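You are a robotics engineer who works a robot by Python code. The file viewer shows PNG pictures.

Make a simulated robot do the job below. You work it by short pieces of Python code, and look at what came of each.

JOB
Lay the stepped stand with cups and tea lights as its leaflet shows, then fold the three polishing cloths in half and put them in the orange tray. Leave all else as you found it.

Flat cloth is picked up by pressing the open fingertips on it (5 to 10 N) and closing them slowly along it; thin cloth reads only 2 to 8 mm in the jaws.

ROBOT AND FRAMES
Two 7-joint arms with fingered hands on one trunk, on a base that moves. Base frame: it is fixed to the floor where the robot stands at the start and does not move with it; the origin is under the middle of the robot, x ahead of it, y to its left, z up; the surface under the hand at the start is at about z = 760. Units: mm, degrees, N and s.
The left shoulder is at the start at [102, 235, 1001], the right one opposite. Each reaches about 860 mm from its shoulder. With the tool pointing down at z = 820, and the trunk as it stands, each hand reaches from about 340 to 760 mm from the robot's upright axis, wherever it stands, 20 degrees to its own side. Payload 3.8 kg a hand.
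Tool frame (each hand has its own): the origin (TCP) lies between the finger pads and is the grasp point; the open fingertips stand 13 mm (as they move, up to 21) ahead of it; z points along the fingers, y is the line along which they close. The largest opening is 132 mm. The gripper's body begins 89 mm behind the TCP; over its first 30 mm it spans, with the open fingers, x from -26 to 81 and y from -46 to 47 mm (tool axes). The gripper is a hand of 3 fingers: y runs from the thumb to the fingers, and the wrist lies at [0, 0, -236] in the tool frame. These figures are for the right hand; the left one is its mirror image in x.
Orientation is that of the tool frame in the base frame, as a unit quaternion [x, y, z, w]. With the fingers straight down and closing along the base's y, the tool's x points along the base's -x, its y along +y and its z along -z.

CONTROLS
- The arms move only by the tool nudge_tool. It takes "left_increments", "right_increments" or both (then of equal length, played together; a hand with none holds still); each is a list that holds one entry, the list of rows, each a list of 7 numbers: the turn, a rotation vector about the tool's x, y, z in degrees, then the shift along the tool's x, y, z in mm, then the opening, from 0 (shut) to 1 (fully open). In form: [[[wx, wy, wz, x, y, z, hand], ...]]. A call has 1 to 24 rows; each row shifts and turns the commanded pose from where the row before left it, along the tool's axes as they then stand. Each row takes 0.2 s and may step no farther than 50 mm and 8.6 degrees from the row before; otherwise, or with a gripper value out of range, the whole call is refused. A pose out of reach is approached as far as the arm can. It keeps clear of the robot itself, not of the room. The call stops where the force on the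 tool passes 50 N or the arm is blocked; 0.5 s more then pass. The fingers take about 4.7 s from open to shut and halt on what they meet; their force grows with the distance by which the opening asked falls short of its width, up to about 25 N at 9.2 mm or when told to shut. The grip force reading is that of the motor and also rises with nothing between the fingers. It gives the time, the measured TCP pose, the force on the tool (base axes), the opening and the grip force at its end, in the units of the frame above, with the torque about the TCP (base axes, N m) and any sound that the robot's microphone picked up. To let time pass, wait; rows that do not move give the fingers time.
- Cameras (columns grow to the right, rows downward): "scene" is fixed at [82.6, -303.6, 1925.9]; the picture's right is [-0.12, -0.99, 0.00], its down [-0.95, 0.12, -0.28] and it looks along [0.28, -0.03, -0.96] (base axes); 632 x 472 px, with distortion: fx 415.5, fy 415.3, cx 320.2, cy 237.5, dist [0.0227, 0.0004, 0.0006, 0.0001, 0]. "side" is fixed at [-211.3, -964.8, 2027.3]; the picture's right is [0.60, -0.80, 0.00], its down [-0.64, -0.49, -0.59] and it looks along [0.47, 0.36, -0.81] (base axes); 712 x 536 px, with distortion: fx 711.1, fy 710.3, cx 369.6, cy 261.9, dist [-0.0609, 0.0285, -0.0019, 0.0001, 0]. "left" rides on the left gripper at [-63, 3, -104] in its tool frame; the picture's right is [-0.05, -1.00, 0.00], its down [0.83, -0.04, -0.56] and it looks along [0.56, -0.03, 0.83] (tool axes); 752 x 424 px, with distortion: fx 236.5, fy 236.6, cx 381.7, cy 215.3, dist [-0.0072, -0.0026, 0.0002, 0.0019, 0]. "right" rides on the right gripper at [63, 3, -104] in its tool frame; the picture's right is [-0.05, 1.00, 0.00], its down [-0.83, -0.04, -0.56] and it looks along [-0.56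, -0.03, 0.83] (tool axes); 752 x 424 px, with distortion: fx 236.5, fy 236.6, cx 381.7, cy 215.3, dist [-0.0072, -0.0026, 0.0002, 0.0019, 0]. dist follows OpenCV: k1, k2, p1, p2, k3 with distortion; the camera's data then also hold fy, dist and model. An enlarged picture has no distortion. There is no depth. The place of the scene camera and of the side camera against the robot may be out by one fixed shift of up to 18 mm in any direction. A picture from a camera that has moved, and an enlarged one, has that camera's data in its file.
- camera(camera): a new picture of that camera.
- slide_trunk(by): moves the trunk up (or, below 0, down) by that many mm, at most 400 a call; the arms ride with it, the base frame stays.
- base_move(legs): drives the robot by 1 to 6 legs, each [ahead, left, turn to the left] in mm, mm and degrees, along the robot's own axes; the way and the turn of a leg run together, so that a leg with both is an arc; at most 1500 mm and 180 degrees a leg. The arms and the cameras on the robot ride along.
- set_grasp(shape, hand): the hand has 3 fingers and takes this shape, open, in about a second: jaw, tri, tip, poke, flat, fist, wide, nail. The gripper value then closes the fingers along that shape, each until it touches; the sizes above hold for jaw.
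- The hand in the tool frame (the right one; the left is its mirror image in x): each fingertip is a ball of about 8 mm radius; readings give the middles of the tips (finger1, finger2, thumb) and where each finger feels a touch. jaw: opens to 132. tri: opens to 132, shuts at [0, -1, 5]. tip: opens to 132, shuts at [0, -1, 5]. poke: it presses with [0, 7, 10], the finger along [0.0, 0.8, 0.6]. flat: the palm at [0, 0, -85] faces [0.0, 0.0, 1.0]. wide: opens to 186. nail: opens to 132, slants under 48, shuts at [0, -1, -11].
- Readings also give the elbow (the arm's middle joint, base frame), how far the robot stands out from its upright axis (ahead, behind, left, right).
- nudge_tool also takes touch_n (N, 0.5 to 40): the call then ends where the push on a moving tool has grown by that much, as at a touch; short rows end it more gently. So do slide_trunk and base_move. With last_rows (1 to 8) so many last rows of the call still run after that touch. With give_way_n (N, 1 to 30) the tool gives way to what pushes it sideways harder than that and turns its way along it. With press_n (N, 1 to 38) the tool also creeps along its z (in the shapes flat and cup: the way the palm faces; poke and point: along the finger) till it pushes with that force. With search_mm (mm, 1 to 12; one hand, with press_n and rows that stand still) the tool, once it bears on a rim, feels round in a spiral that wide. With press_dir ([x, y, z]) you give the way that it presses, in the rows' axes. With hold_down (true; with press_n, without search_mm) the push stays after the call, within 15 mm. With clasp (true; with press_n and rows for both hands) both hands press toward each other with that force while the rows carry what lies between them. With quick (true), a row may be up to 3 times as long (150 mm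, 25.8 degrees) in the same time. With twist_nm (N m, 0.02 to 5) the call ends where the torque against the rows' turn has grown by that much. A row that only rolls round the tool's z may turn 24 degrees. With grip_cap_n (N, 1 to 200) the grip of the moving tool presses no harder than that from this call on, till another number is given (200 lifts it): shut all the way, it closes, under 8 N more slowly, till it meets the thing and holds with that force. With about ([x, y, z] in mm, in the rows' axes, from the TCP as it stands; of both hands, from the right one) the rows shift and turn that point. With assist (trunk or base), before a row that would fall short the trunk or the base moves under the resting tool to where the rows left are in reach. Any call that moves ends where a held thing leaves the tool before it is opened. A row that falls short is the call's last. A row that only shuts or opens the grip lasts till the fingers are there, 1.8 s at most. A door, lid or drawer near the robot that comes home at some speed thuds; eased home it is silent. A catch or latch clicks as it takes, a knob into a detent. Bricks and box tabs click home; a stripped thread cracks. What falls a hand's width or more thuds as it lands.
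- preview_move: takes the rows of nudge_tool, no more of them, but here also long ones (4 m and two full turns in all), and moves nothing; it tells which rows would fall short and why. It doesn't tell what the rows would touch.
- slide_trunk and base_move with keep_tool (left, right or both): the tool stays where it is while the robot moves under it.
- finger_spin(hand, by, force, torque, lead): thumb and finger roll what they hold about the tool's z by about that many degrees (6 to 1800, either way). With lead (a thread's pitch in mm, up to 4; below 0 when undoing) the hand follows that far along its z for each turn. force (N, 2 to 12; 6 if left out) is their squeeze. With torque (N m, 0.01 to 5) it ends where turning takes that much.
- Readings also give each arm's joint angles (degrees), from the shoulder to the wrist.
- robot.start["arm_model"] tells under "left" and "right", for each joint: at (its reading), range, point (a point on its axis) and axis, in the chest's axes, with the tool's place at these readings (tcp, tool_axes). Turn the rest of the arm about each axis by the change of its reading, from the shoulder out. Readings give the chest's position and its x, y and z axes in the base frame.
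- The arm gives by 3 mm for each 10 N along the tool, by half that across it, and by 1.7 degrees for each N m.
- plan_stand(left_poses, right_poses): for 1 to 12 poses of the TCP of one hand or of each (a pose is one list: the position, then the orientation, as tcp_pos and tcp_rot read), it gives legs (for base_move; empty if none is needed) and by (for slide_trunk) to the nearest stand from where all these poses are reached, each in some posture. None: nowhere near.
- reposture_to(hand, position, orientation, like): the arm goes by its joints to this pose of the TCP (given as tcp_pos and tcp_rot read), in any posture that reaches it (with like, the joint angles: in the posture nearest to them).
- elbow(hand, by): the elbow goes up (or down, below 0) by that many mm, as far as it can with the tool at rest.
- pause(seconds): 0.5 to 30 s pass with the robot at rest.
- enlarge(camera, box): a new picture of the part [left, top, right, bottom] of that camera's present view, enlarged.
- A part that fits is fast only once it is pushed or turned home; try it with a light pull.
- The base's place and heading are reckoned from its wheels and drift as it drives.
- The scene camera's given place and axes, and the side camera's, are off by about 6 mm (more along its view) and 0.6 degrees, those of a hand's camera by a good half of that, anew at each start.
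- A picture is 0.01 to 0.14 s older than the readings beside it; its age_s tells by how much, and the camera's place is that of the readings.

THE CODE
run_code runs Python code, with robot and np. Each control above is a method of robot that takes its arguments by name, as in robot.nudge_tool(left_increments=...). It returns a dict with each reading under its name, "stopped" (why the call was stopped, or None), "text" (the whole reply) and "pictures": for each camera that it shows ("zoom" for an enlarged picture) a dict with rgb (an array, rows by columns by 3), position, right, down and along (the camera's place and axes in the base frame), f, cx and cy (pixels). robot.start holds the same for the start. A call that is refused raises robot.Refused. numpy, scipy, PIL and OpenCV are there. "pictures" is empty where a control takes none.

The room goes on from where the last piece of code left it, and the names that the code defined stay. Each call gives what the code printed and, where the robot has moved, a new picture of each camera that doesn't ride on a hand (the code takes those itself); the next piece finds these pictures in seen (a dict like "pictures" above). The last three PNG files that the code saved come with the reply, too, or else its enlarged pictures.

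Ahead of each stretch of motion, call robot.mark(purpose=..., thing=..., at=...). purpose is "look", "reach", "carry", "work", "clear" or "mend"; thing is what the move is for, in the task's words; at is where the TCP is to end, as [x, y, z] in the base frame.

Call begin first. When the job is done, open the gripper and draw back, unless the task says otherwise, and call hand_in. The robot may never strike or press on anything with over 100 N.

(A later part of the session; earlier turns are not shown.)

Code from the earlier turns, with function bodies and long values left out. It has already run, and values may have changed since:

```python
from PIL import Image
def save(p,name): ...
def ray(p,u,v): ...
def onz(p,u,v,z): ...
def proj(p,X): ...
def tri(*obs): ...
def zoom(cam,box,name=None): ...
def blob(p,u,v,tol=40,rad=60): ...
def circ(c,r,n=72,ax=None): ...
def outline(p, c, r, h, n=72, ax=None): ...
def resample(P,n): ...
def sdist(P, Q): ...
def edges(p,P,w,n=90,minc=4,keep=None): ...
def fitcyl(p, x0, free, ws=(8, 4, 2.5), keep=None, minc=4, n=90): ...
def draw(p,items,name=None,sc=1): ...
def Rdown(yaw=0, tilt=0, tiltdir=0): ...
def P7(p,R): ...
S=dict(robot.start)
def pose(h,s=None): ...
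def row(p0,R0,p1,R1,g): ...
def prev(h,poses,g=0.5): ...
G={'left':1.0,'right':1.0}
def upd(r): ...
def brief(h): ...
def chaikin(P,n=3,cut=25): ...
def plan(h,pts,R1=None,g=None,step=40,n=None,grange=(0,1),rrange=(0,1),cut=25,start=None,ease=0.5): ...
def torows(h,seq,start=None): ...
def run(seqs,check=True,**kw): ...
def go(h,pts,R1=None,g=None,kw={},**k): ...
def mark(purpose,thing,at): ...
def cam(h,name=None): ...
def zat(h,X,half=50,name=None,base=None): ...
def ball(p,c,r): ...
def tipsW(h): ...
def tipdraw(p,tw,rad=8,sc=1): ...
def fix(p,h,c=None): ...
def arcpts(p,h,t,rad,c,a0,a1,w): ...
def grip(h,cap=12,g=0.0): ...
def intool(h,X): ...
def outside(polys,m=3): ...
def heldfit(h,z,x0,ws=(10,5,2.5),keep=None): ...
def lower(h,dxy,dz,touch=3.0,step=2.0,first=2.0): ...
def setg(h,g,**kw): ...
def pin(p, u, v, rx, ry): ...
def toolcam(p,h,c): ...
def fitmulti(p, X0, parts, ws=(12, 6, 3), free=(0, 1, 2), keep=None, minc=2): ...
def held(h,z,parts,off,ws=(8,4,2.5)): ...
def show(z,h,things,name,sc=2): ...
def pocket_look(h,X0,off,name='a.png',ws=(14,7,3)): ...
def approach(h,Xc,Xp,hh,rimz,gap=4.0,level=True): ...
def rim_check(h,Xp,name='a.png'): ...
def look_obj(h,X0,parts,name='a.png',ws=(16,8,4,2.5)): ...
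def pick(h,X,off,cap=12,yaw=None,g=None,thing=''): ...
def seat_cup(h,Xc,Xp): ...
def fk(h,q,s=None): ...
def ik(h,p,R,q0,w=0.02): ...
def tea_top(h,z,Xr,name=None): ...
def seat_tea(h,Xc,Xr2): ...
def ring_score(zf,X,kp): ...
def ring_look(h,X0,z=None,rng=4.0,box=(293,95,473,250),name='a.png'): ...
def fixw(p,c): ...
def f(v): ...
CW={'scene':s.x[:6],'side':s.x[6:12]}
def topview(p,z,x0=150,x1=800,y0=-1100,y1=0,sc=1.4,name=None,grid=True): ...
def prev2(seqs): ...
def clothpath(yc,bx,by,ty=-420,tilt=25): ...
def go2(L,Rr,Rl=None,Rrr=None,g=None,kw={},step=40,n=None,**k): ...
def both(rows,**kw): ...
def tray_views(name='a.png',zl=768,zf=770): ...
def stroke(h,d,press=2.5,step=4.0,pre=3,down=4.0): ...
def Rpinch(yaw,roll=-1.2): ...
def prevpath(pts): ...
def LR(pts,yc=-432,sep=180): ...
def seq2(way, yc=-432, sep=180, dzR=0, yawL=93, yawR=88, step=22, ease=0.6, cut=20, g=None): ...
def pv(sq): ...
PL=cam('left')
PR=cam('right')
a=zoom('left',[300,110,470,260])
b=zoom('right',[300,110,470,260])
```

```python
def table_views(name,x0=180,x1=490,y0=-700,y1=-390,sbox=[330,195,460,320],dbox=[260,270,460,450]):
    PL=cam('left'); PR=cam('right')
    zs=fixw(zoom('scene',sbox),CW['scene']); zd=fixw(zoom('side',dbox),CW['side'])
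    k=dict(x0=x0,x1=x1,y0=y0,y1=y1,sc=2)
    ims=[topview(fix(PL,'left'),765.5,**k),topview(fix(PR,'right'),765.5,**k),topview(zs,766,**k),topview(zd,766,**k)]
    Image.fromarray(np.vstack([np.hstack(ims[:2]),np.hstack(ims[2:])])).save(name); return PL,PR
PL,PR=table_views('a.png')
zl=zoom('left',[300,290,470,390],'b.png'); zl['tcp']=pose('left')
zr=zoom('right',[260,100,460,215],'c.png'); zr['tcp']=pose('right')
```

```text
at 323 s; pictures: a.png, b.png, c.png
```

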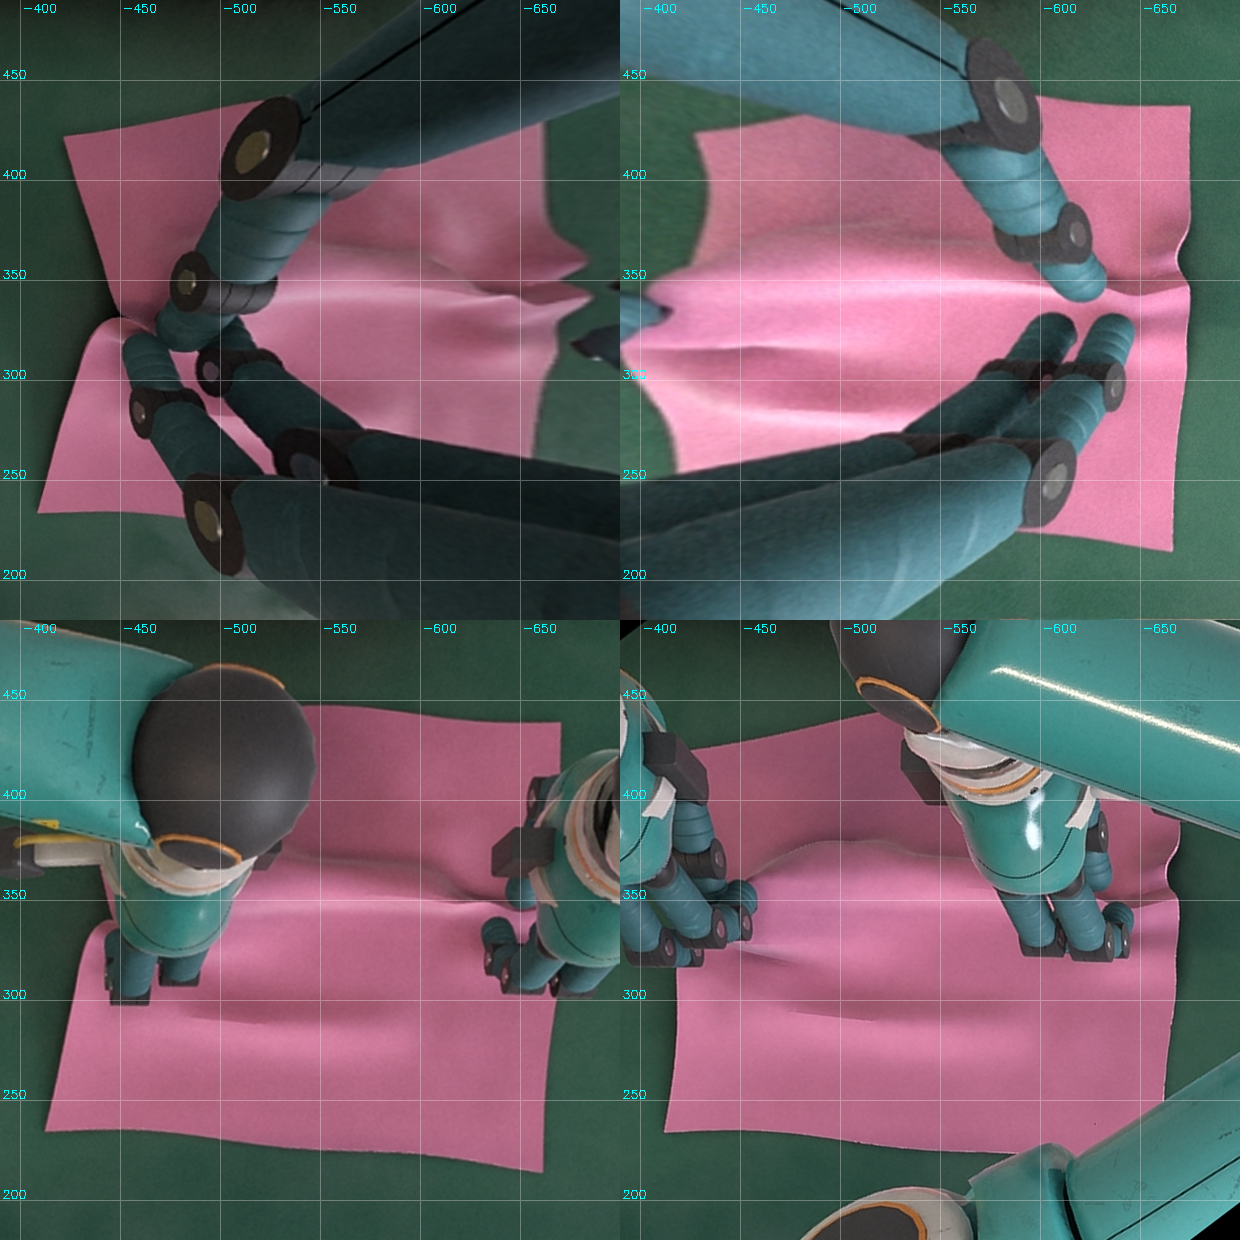

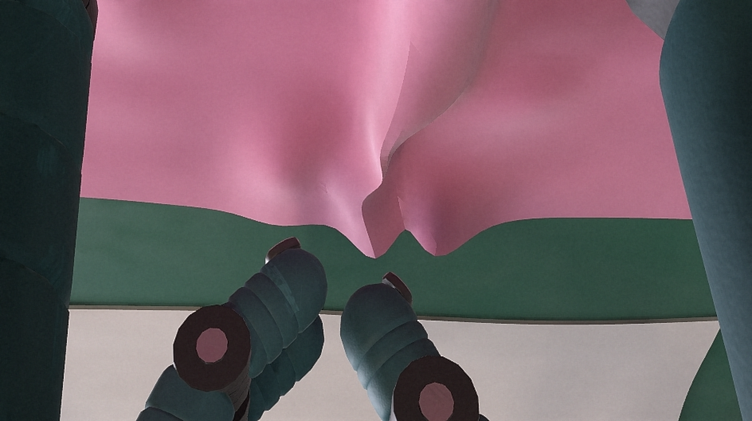

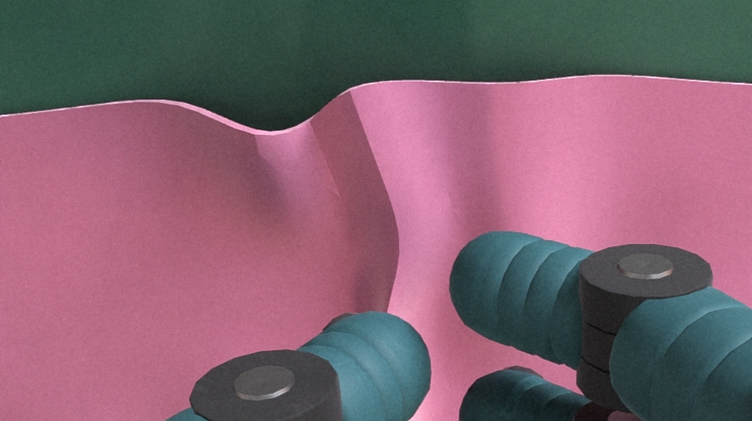

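```python
mark('mend','pink polishing cloth',[326,-645,777])
g=66/132
setg('right',g)
go('right',[np.array([325.5,-645,784.])],Rpinch(88.3,0.0),step=12,ease=0.7)
bT=np.array(S['right_wrist_torque']); bF=np.array(S['right_ft_force'])
r=upd(robot.nudge_tool(right_increments=[[[0,0,0,0,0,2,g]]*2+[[0,0,0,0,0,0,g]]*4],press_n=8)); print(brief('right'))
dT=np.array(S['right_wrist_torque'])-bT; dF=np.array(S['right_ft_force'])-bF
print('cop x',-dT[1]/dF[2]*1000,'corr',-(dT[1]-0.17*dF[0])/dF[2]*1000,dF)
a=zoom('right',[270,100,490,260],'b.png')
```

```text
right t=324.0 p=[ 331.1 -642.2  808.1] yaw=88.5 z=[0.001, 0.001, -1.0] F=[0.0, -0.4, -0.5] T=[0.08, 0.02, 0.0] open=65.2 gf=0.1 tips=[[11.9, 41.3, 5.3], [-12.4, 40.2, 4.7], [0.5, -42.1, 4.2]] stop=None
right t=325.0 p=[ 325.8 -644.5  783.9] yaw=88.1 z=[0.001, 0.001, -1.0] F=[0.2, -0.3, 0.0] T=[0.04, 0.03, 0.01] open=65.5 gf=0.0 tips=[[11.9, 41.3, 5.3], [-12.8, 41.1, 4.5], [0.5, -42.1, 4.2]] stop=None
right t=326.3 p=[ 325.5 -644.7  775.9] yaw=88.3 z=[-0.006, 0.0, -1.0] F=[0.4, -0.8, 8.3] T=[0.0, 0.24, 0.03] open=65.5 gf=0.1 tips=[[11.9, 41.3, 5.3], [-12.8, 41.1, 4.5], [0.5, -42.1, 4.2]] stop=None
cop x -25.301204819277107 corr -21.20481927710843 [ 0.2 -0.5  8.3]
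at 326 s; pictures: scene, side, b.png
```

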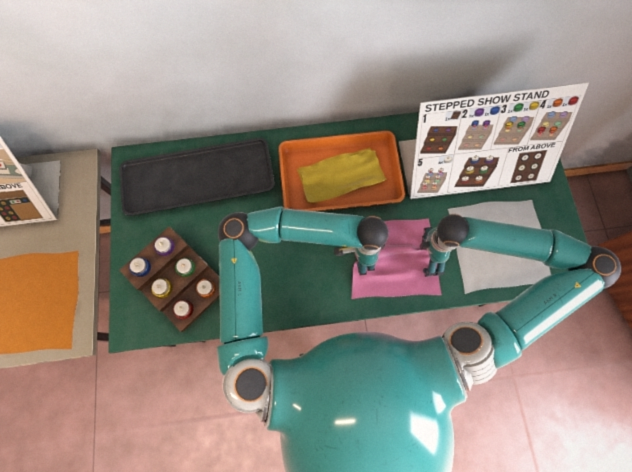

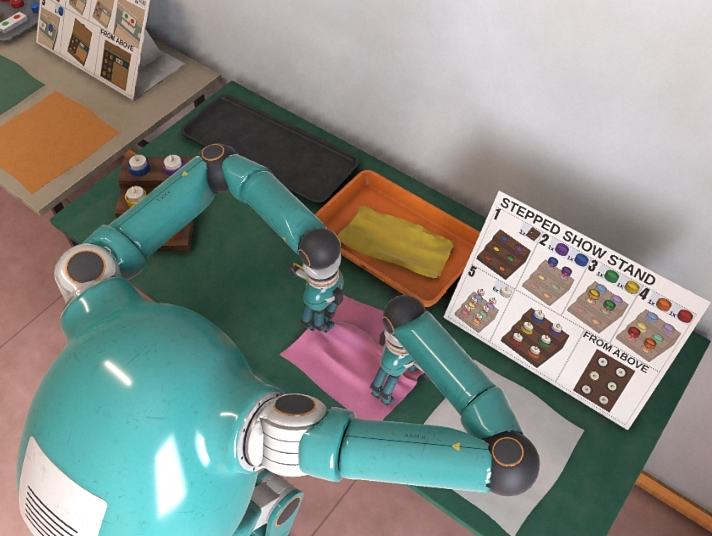

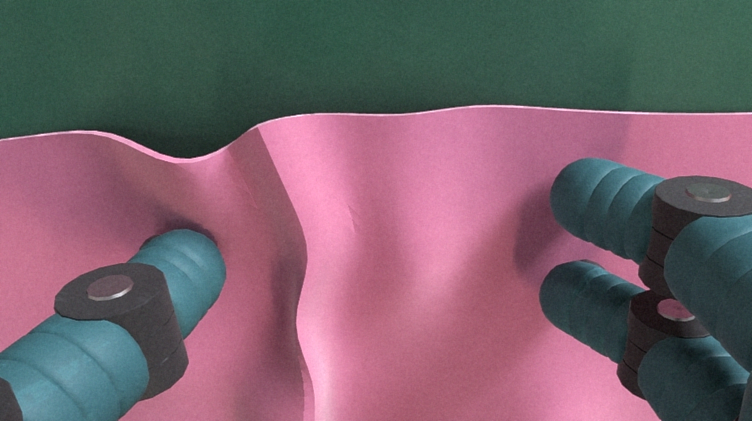

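```python
g2=24/132
r=upd(robot.nudge_tool(right_increments=[[[-0.25,0,0,0,0,0,g],[0,0,0,0,0,0,g2],[0,0,0,0,0,0,g2]]],press_n=8)); G['right']=g2; print(brief('right'))
PL,PR=table_views('a.png')
a=zoom('right',[270,100,490,260],'b.png')
zl=zoom('left',[300,290,470,390],'c.png')
```

```text
right t=328.0 p=[ 324.7 -644.9  773.4] yaw=88.3 z=[-0.006, 0.0, -1.0] F=[-0.3, -0.3, 2.2] T=[0.03, 0.06, 0.01] open=18.5 gf=7.7 tips=[[12.1, 11.9, 2.3], [-11.8, 9.2, 1.5], [0.6, -6.8, -2.9]] stop=None
at 328 s; pictures: scene, side, a.png, b.png, c.png
```

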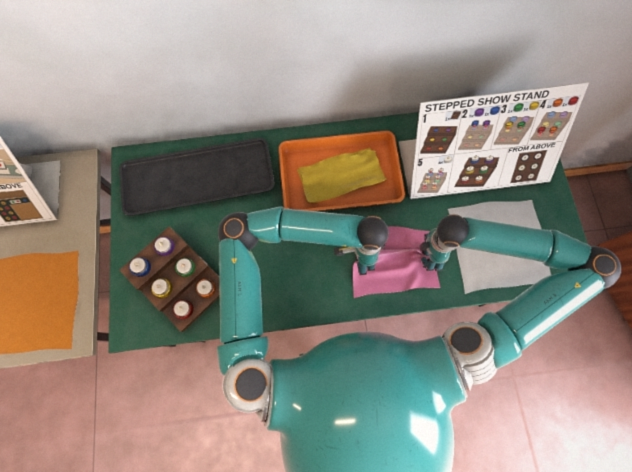

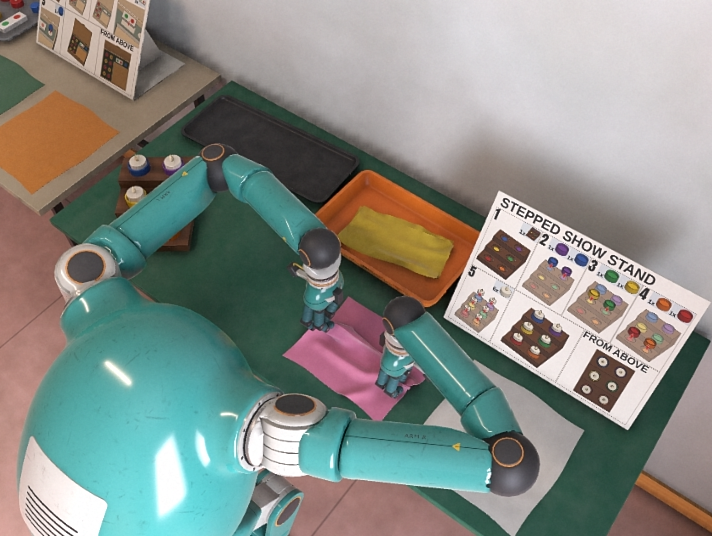

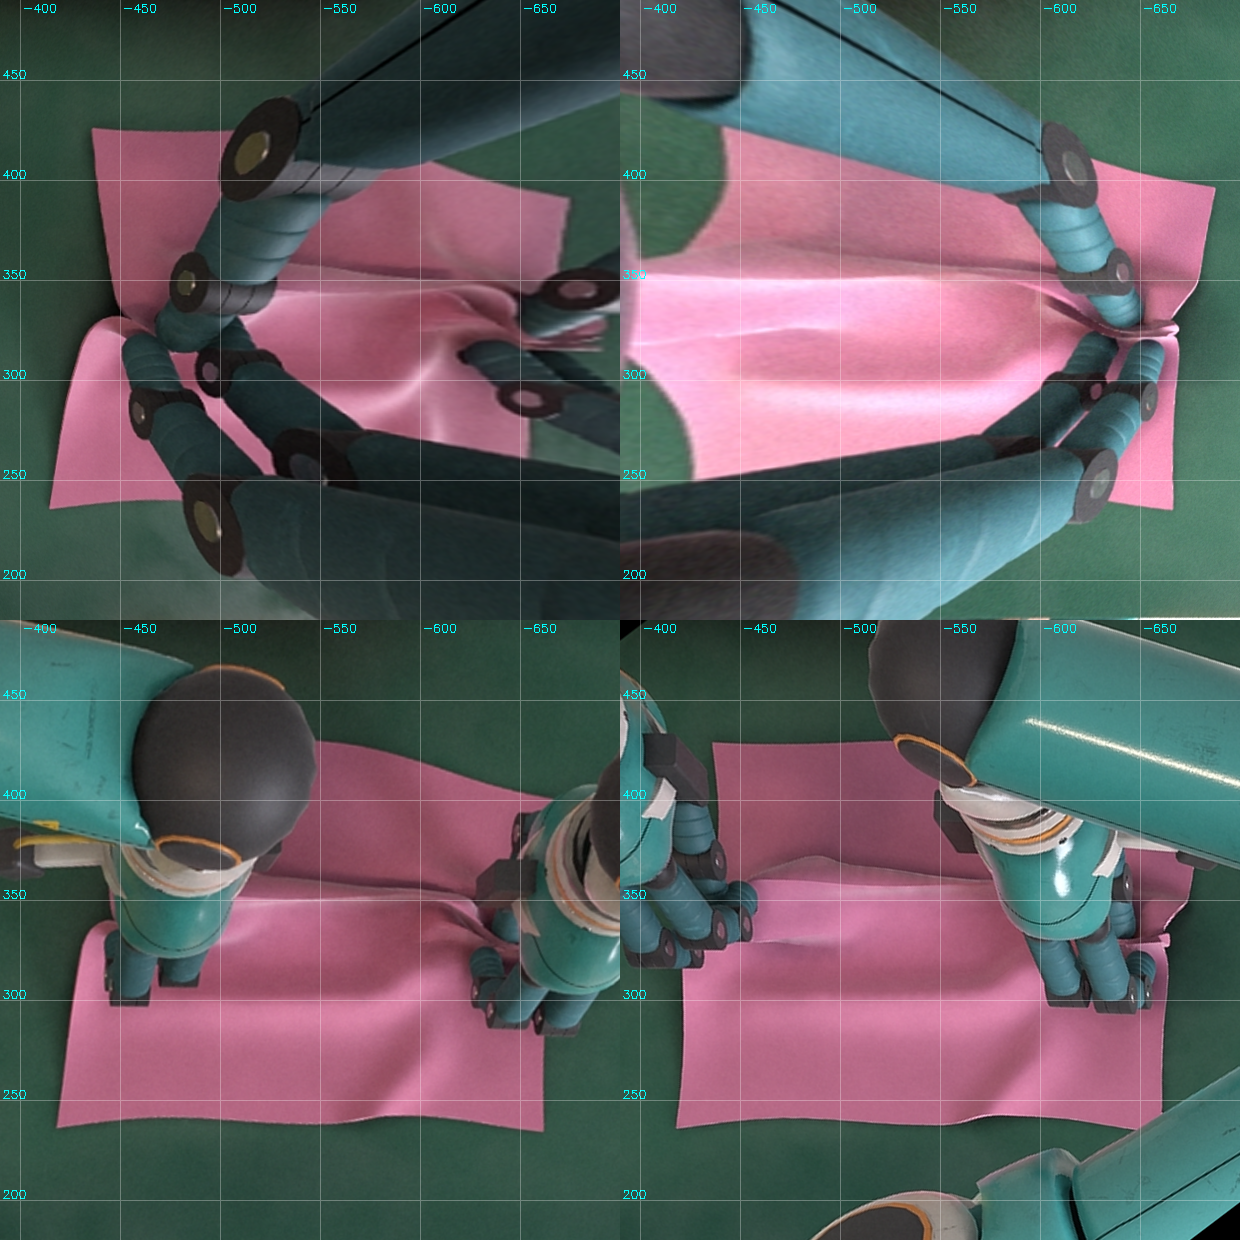

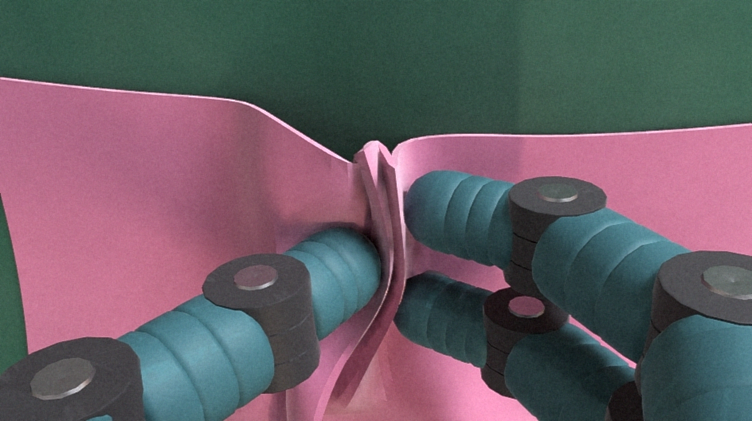

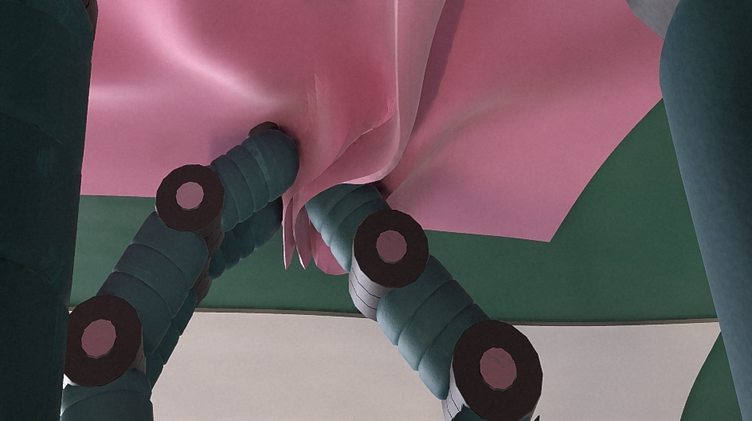

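```python
mark('work','pink polishing cloth',[330,-549,905])
setg('right',0.0)
a=zoom('right',[300,110,470,260])
sq={'left':plan('left',[np.array([334,-457,830.]),np.array([336,-457,905.])],Rdown(88.6),n=14,ease=0.9),
    'right':plan('right',[np.array([327,-643,815.]),np.array([333,-641,900.])],Rdown(88.4),n=14,ease=0.7)}
run(sq)
PL=cam('left'); PR=cam('right')
Image.fromarray(np.vstack([PL['rgb'],PR['rgb']])).save('a.png')
b=zoom('right',[300,110,470,260]); Image.fromarray(np.vstack([a['rgb'],b['rgb']])).save('b.png')
zd=zoom('side',[260,250,460,430],'c.png')
```

```text
right t=329.3 p=[ 325.  -644.7  774.6] yaw=88.3 z=[-0.004, 0.001, -1.0] F=[-0.2, -0.8, 4.4] T=[0.11, 0.06, 0.03] open=8.7 gf=24.4 tips=[[12.3, 9.1, 3.0], [-12.0, 7.0, 4.5], [0.6, -8.1, 0.5]] stop=None
left t=332.5 p=[ 336.4 -457.3  904.8] yaw=88.5 z=[-0.001, 0.004, -1.0] F=[0.4, 0.5, -0.2] T=[-0.09, 0.05, -0.01] open=0.0 gf=24.8 tips=[[-11.8, 17.5, 4.1], [11.2, 3.0, 3.0], [-0.1, 6.9, -1.6]] stop=None
right t=332.5 p=[ 333.5 -641.2  898.1] yaw=88.2 z=[-0.006, 0.0, -1.0] F=[0.2, -0.3, -0.5] T=[0.06, 0.02, -0.01] open=7.6 gf=24.8 tips=[[11.4, 8.0, 3.0], [-12.0, 7.0, 4.5], [0.6, -8.1, 0.5]] stop=None
at 333 s; pictures: scene, side, a.png, b.png, c.png
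```

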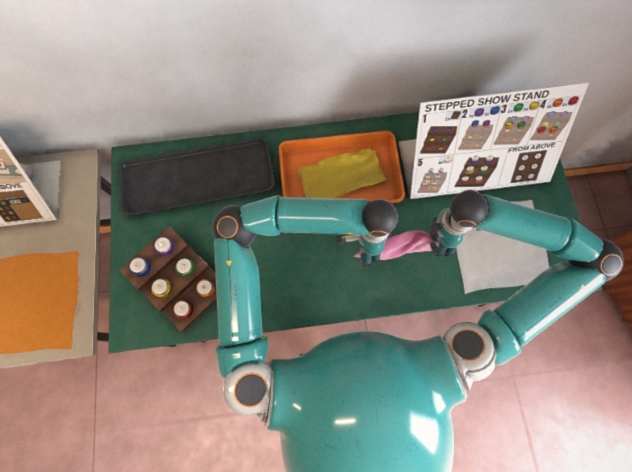

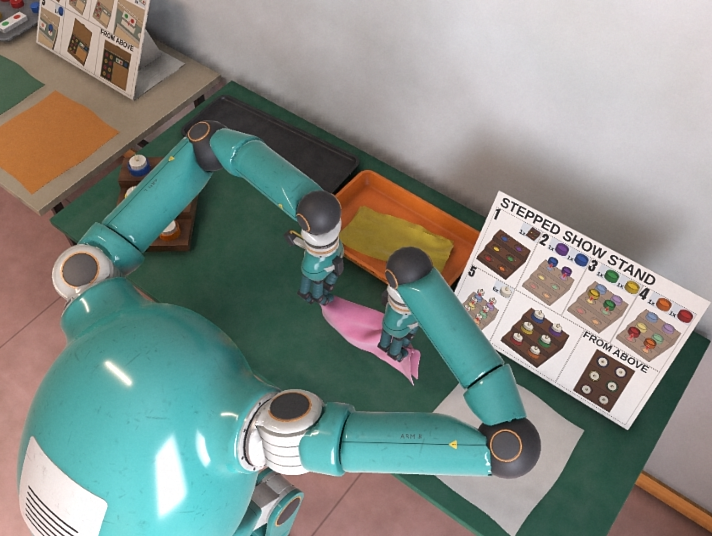

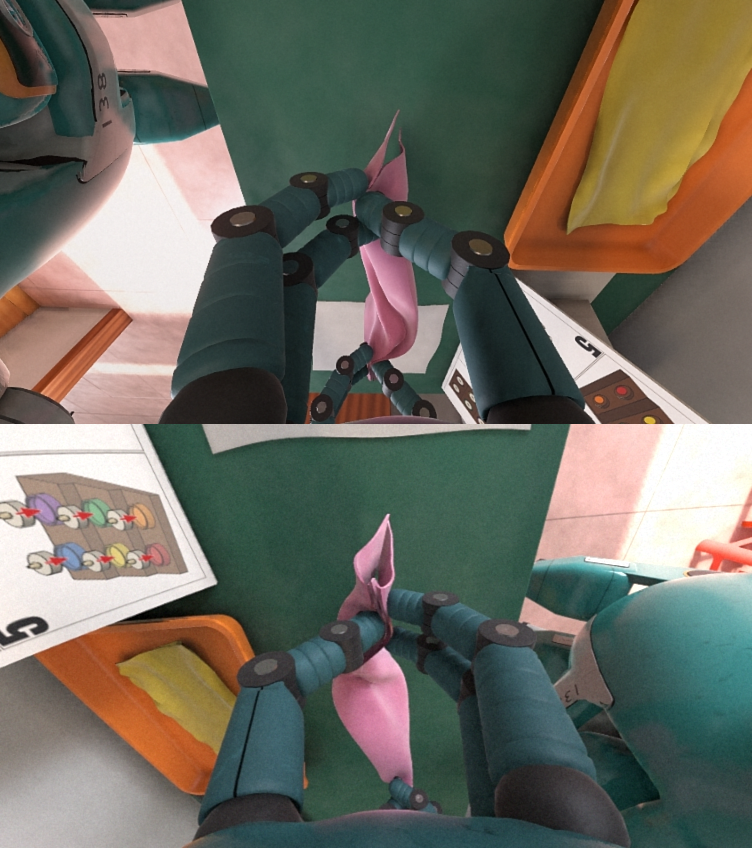

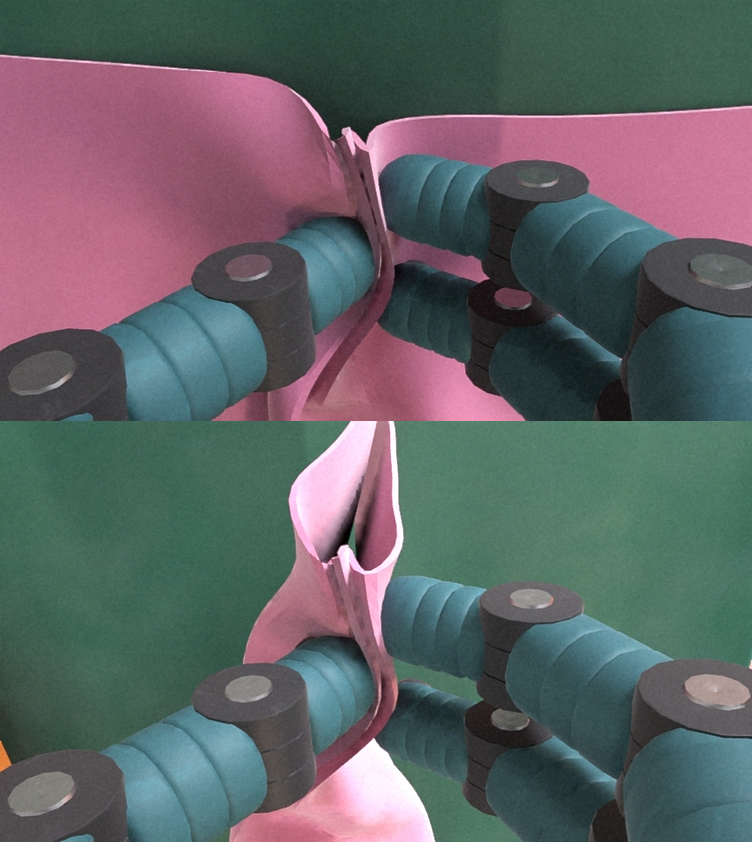

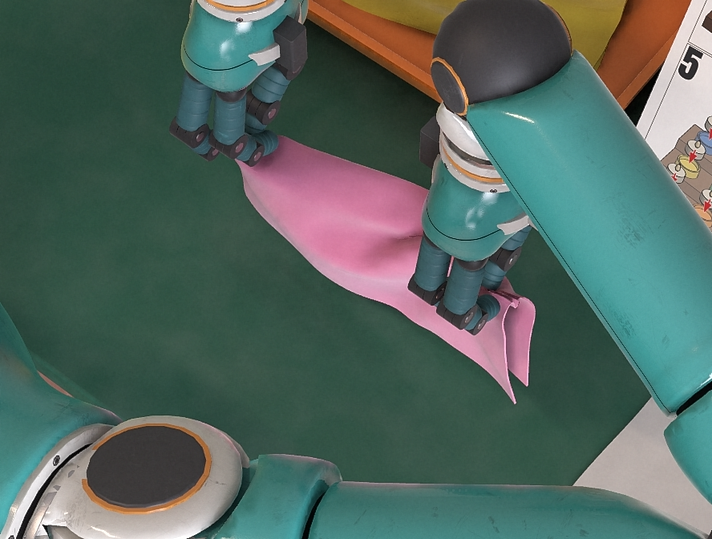

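```python
zl=zoom('left',[340,90,460,210],'a.png'); zl['tcp']=pose('left')
zs=zoom('scene',[340,215,460,285],'b.png')
d_=fixw(zd,CW['side'])
print(tri((d_,515,404),(fix(PR,'right'),388,90)), tri((d_,527,386),(fix(PR,'right'),386,92)))
zr=zoom('right',[300,220,460,400],'c.png')
```

```text
(array([ 323.4, -680.4,  807.1]), [3.8, 3.8]) (array([ 326.2, -683.8,  833.1]), [1.9, 1.9])
at 333 s; pictures: a.png, b.png, c.png
```

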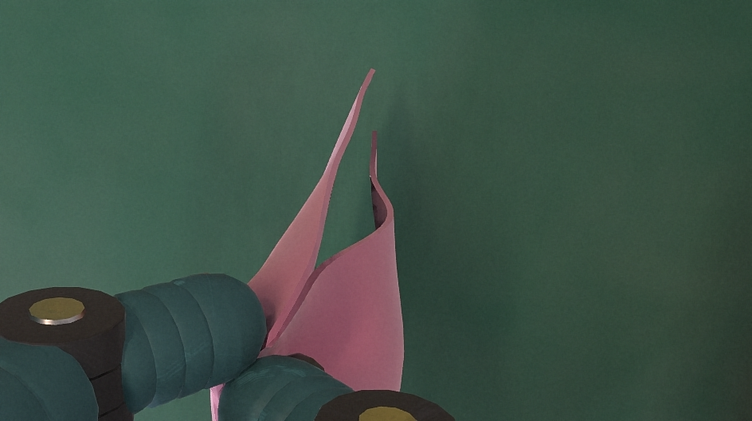

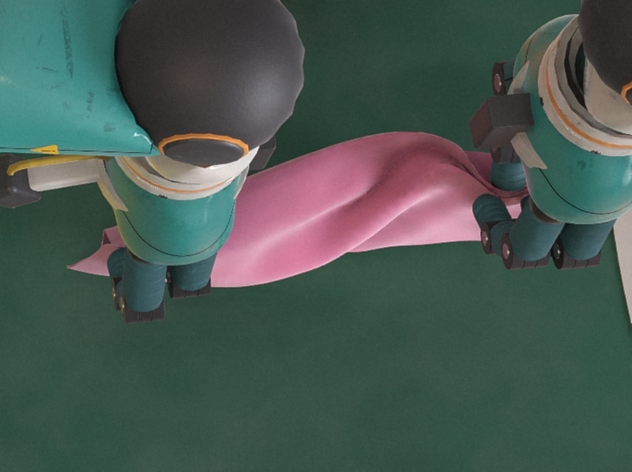

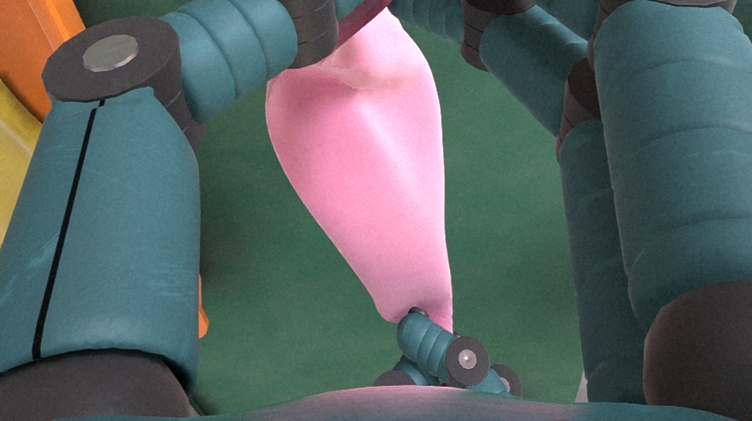

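```python
s_=fixw(zs,CW['scene']); l_=fix(zl,'left')
print(tri((l_,373,69),(s_,66,268)))
mark('carry','pink polishing cloth',[588,-429,848])
L=[np.array([385,-345,905.]),np.array([455,-337,890.]),np.array([525,-337,872.]),np.array([578,-338,852.])]
Rr=[np.array([385,-529,895.]),np.array([462,-521,874.]),np.array([538,-521,858.]),np.array([596,-521,844.])]
sq={'left':plan('left',L,Rdown(94,2,0),n=24,cut=25,ease=0.6),'right':plan('right',Rr,Rdown(94,2,0),n=24,cut=25,ease=0.6)}
print([round(float(np.linalg.norm(a[0]-b[0])),1) for a,b in zip(sq['left'],sq['right'])])
```

```text
(array([ 349.4, -429.7,  786.3]), [1.6, 1.6])
[183.8, 183.5, 183.1, 182.6, 182.1, 181.7, 181.2, 180.9, 181.0, 182.3, 183.5, 184.4, 184.6, 184.8, 184.9, 184.9, 184.9, 184.8, 184.7, 184.5, 184.4, 184.3, 184.1, 184.1]
at 333 s; pictures: none, as the robot has not moved
```

```python
run(sq)
PL,PR=tray_views('a.png')
Image.fromarray(np.vstack([PL['rgb'],PR['rgb']])).save('c.png')
```

```text
left t=338.5 p=[ 577.4 -336.8  852.8] yaw=-265.9 z=[0.042, 0.004, -0.999] F=[0.6, 0.5, -0.5] T=[-0.08, 0.09, -0.01] open=0.0 gf=25.4 tips=[[-11.8, 17.5, 4.1], [11.2, 3.0, 3.0], [-0.1, 6.9, -1.6]] stop=None
right t=338.5 p=[ 595.5 -519.8  844.1] yaw=-265.9 z=[0.037, -0.004, -0.999] F=[-0.1, -0.4, -0.5] T=[0.07, -0.01, 0.01] open=7.6 gf=24.9 tips=[[11.4, 8.0, 3.0], [-12.0, 7.0, 4.5], [0.6, -8.1, 0.5]] stop=None
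at 339 s; pictures: scene, side, a.png, c.png
```

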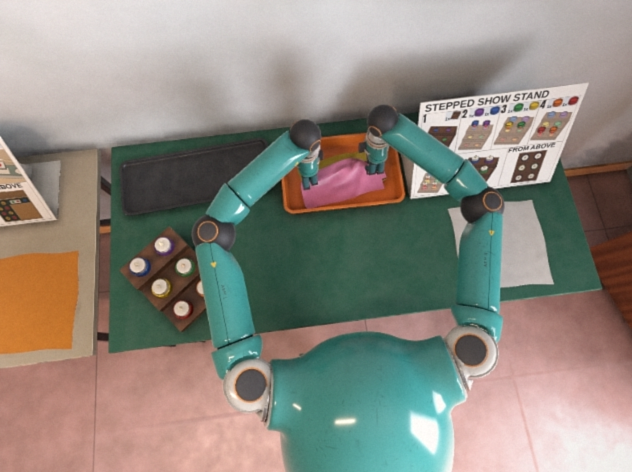

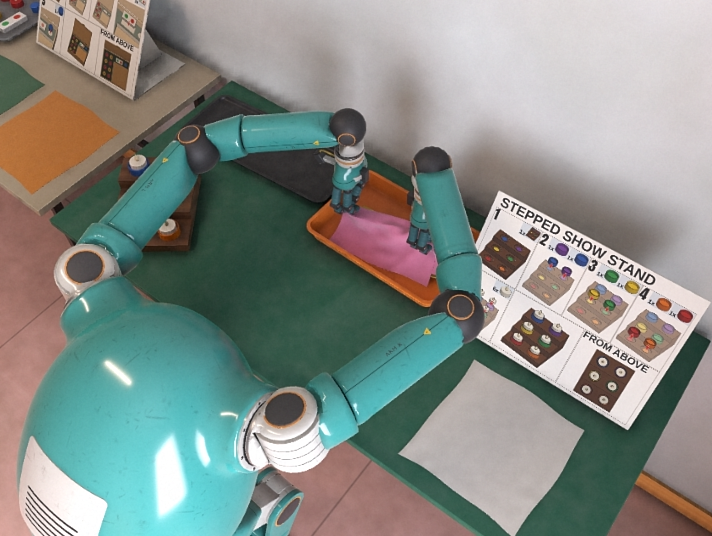

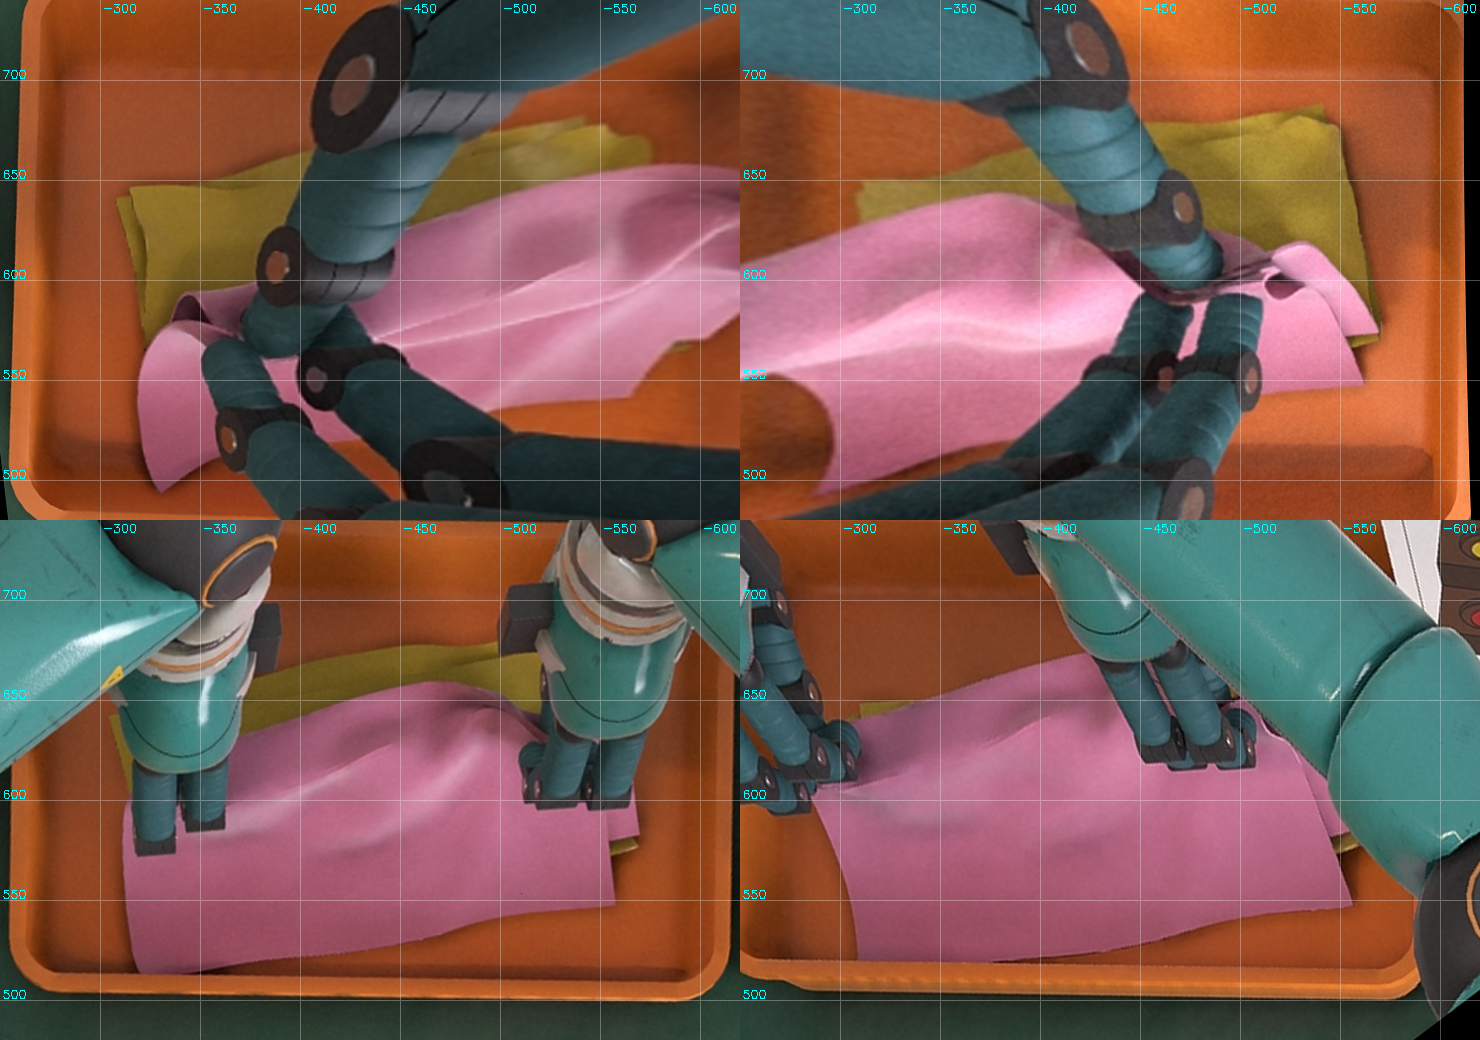

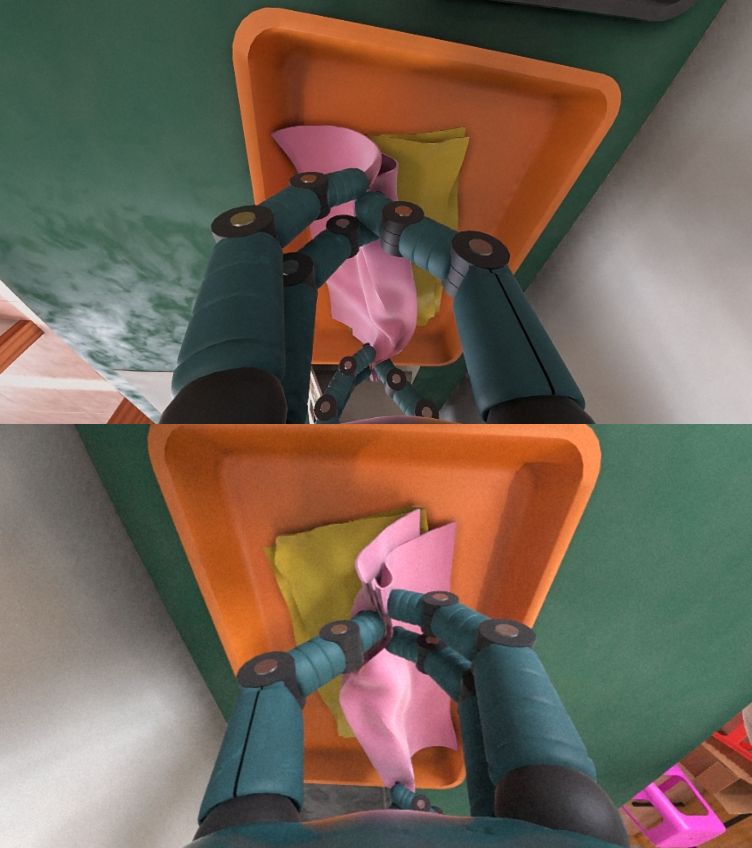

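```python
mark('carry','pink polishing cloth',[646,-429,797])
L=[np.array([612,-337,828.]),np.array([636,-338,797.])]
Rr=[np.array([632,-520,824.]),np.array([655,-520,797.])]
go2(L,Rr,Rdown(96,3,0),Rdown(96,4,0),step=13,ease=0.7,cut=14)
PL,PR=tray_views('a.png')
Image.fromarray(np.vstack([PL['rgb'],PR['rgb']])).save('c.png')
```

```text
left t=340.8 p=[ 635.8 -338.4  796.3] yaw=-264.3 z=[0.045, -0.003, -0.999] F=[0.7, 0.3, -0.1] T=[-0.05, 0.14, -0.02] open=0.0 gf=25.3 tips=[[-11.8, 17.5, 4.1], [11.2, 3.0, 3.0], [-0.1, 6.9, -1.6]] stop=None
right t=340.8 p=[ 655.3 -519.6  797.5] yaw=-263.9 z=[0.071, 0.004, -0.997] F=[0.0, -0.4, -0.1] T=[0.07, 0.03, 0.01] open=7.6 gf=25.4 tips=[[11.4, 8.0, 3.0], [-12.0, 7.0, 4.5], [0.6, -8.1, 0.5]] stop=None
at 341 s; pictures: scene, side, a.png, c.png
```

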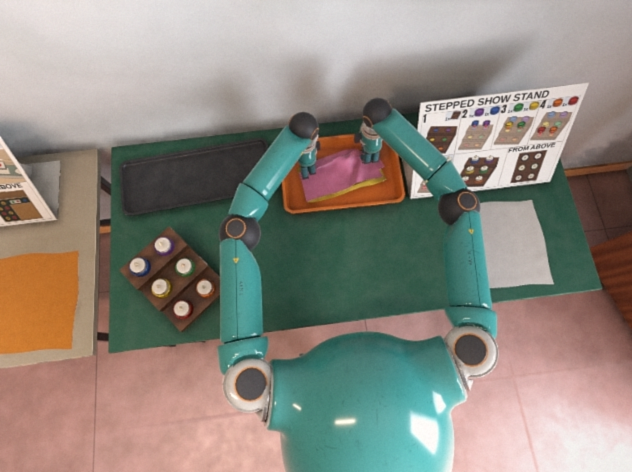

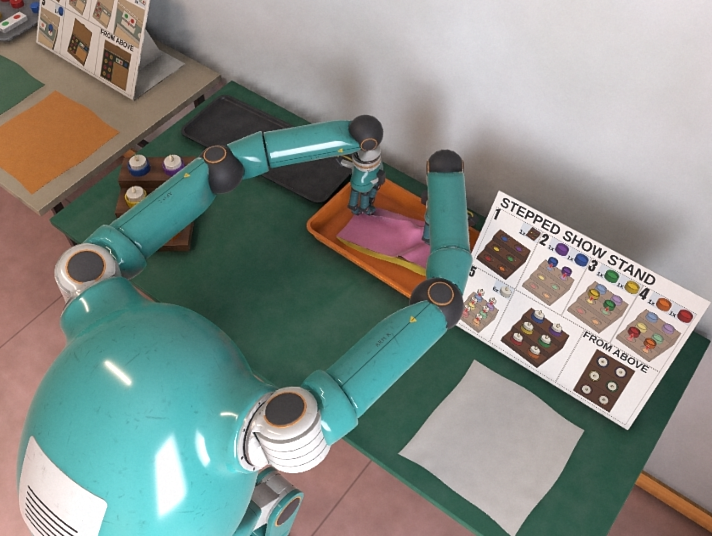

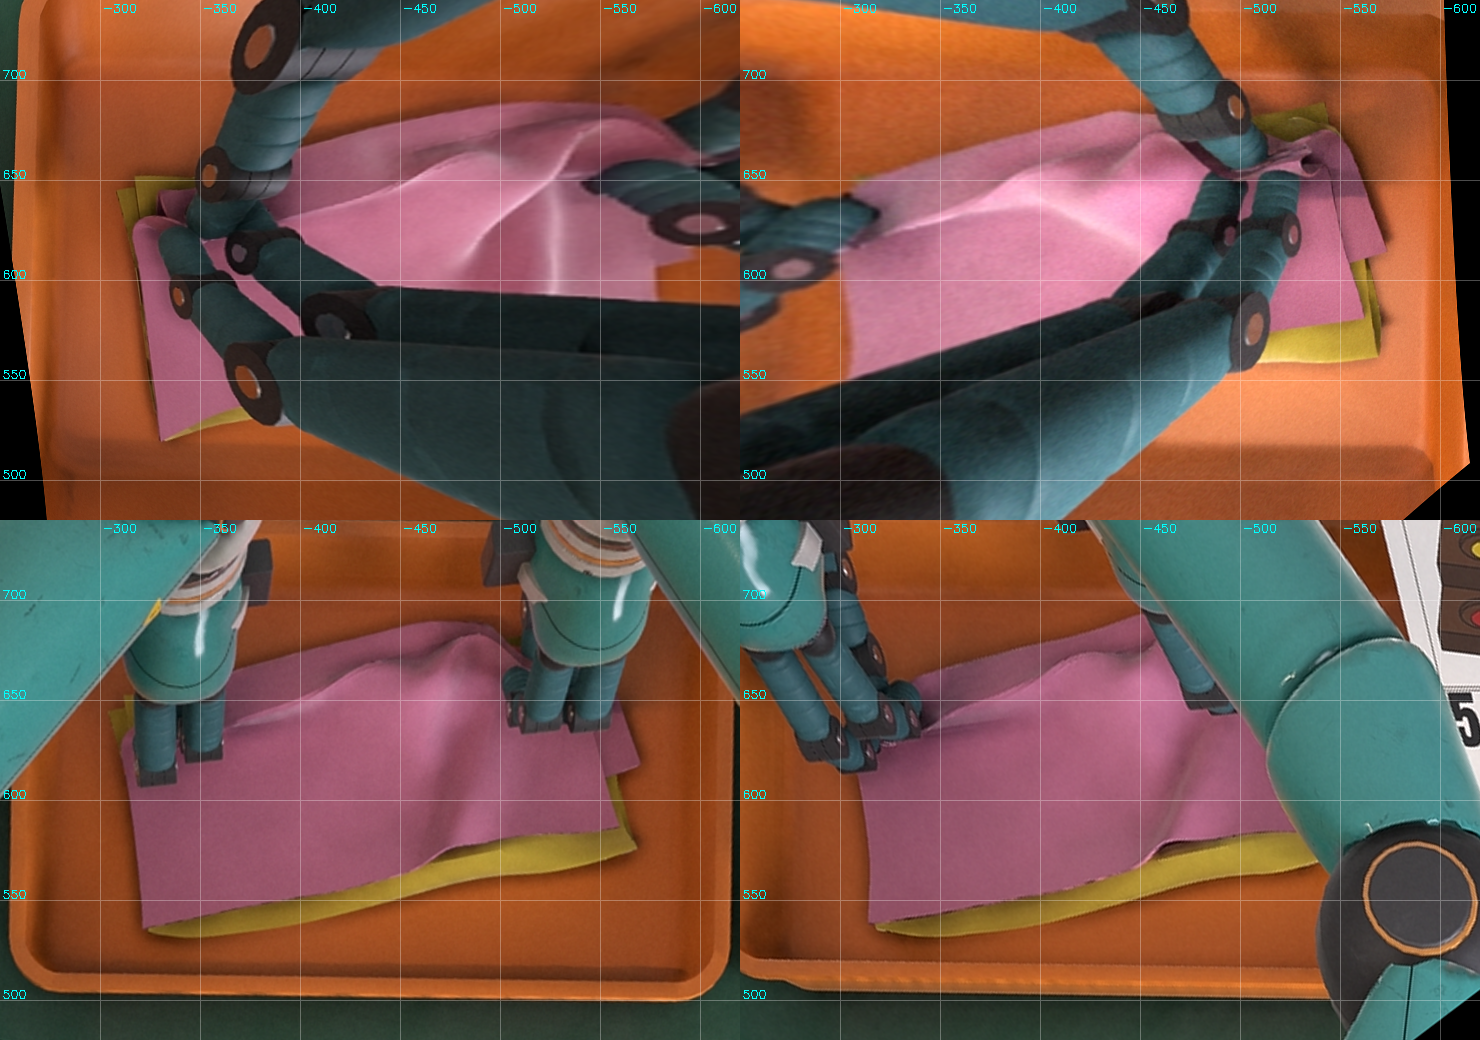

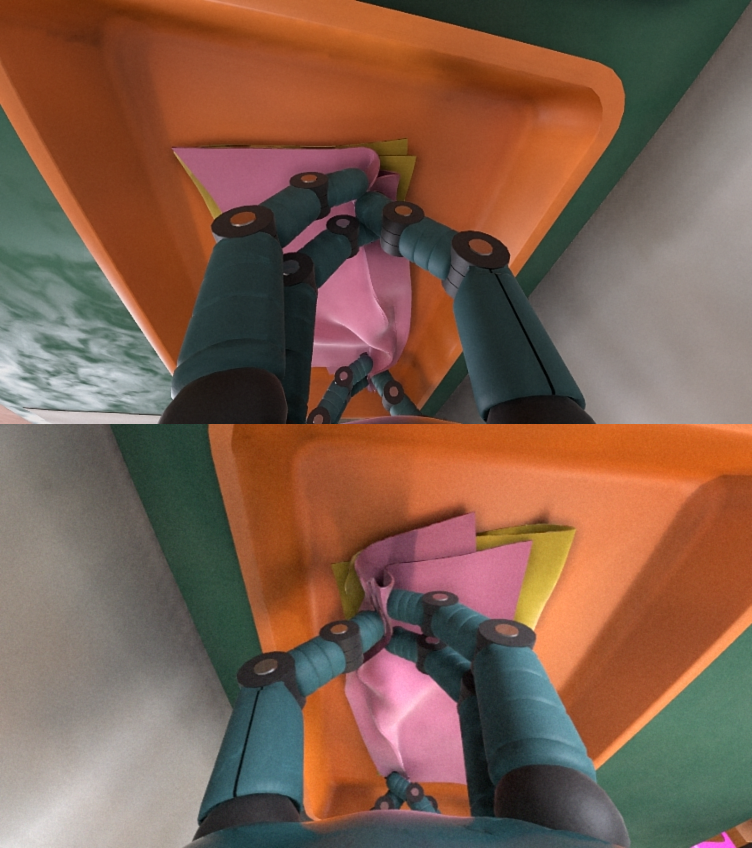

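```python
zl=zoom('left',[160,110,430,260],'a.png')
zd=zoom('side',[325,195,405,265],'b.png')
zr=zoom('right',[310,70,590,230],'c.png')
```

```text
at 341 s; pictures: a.png, b.png, c.png
```

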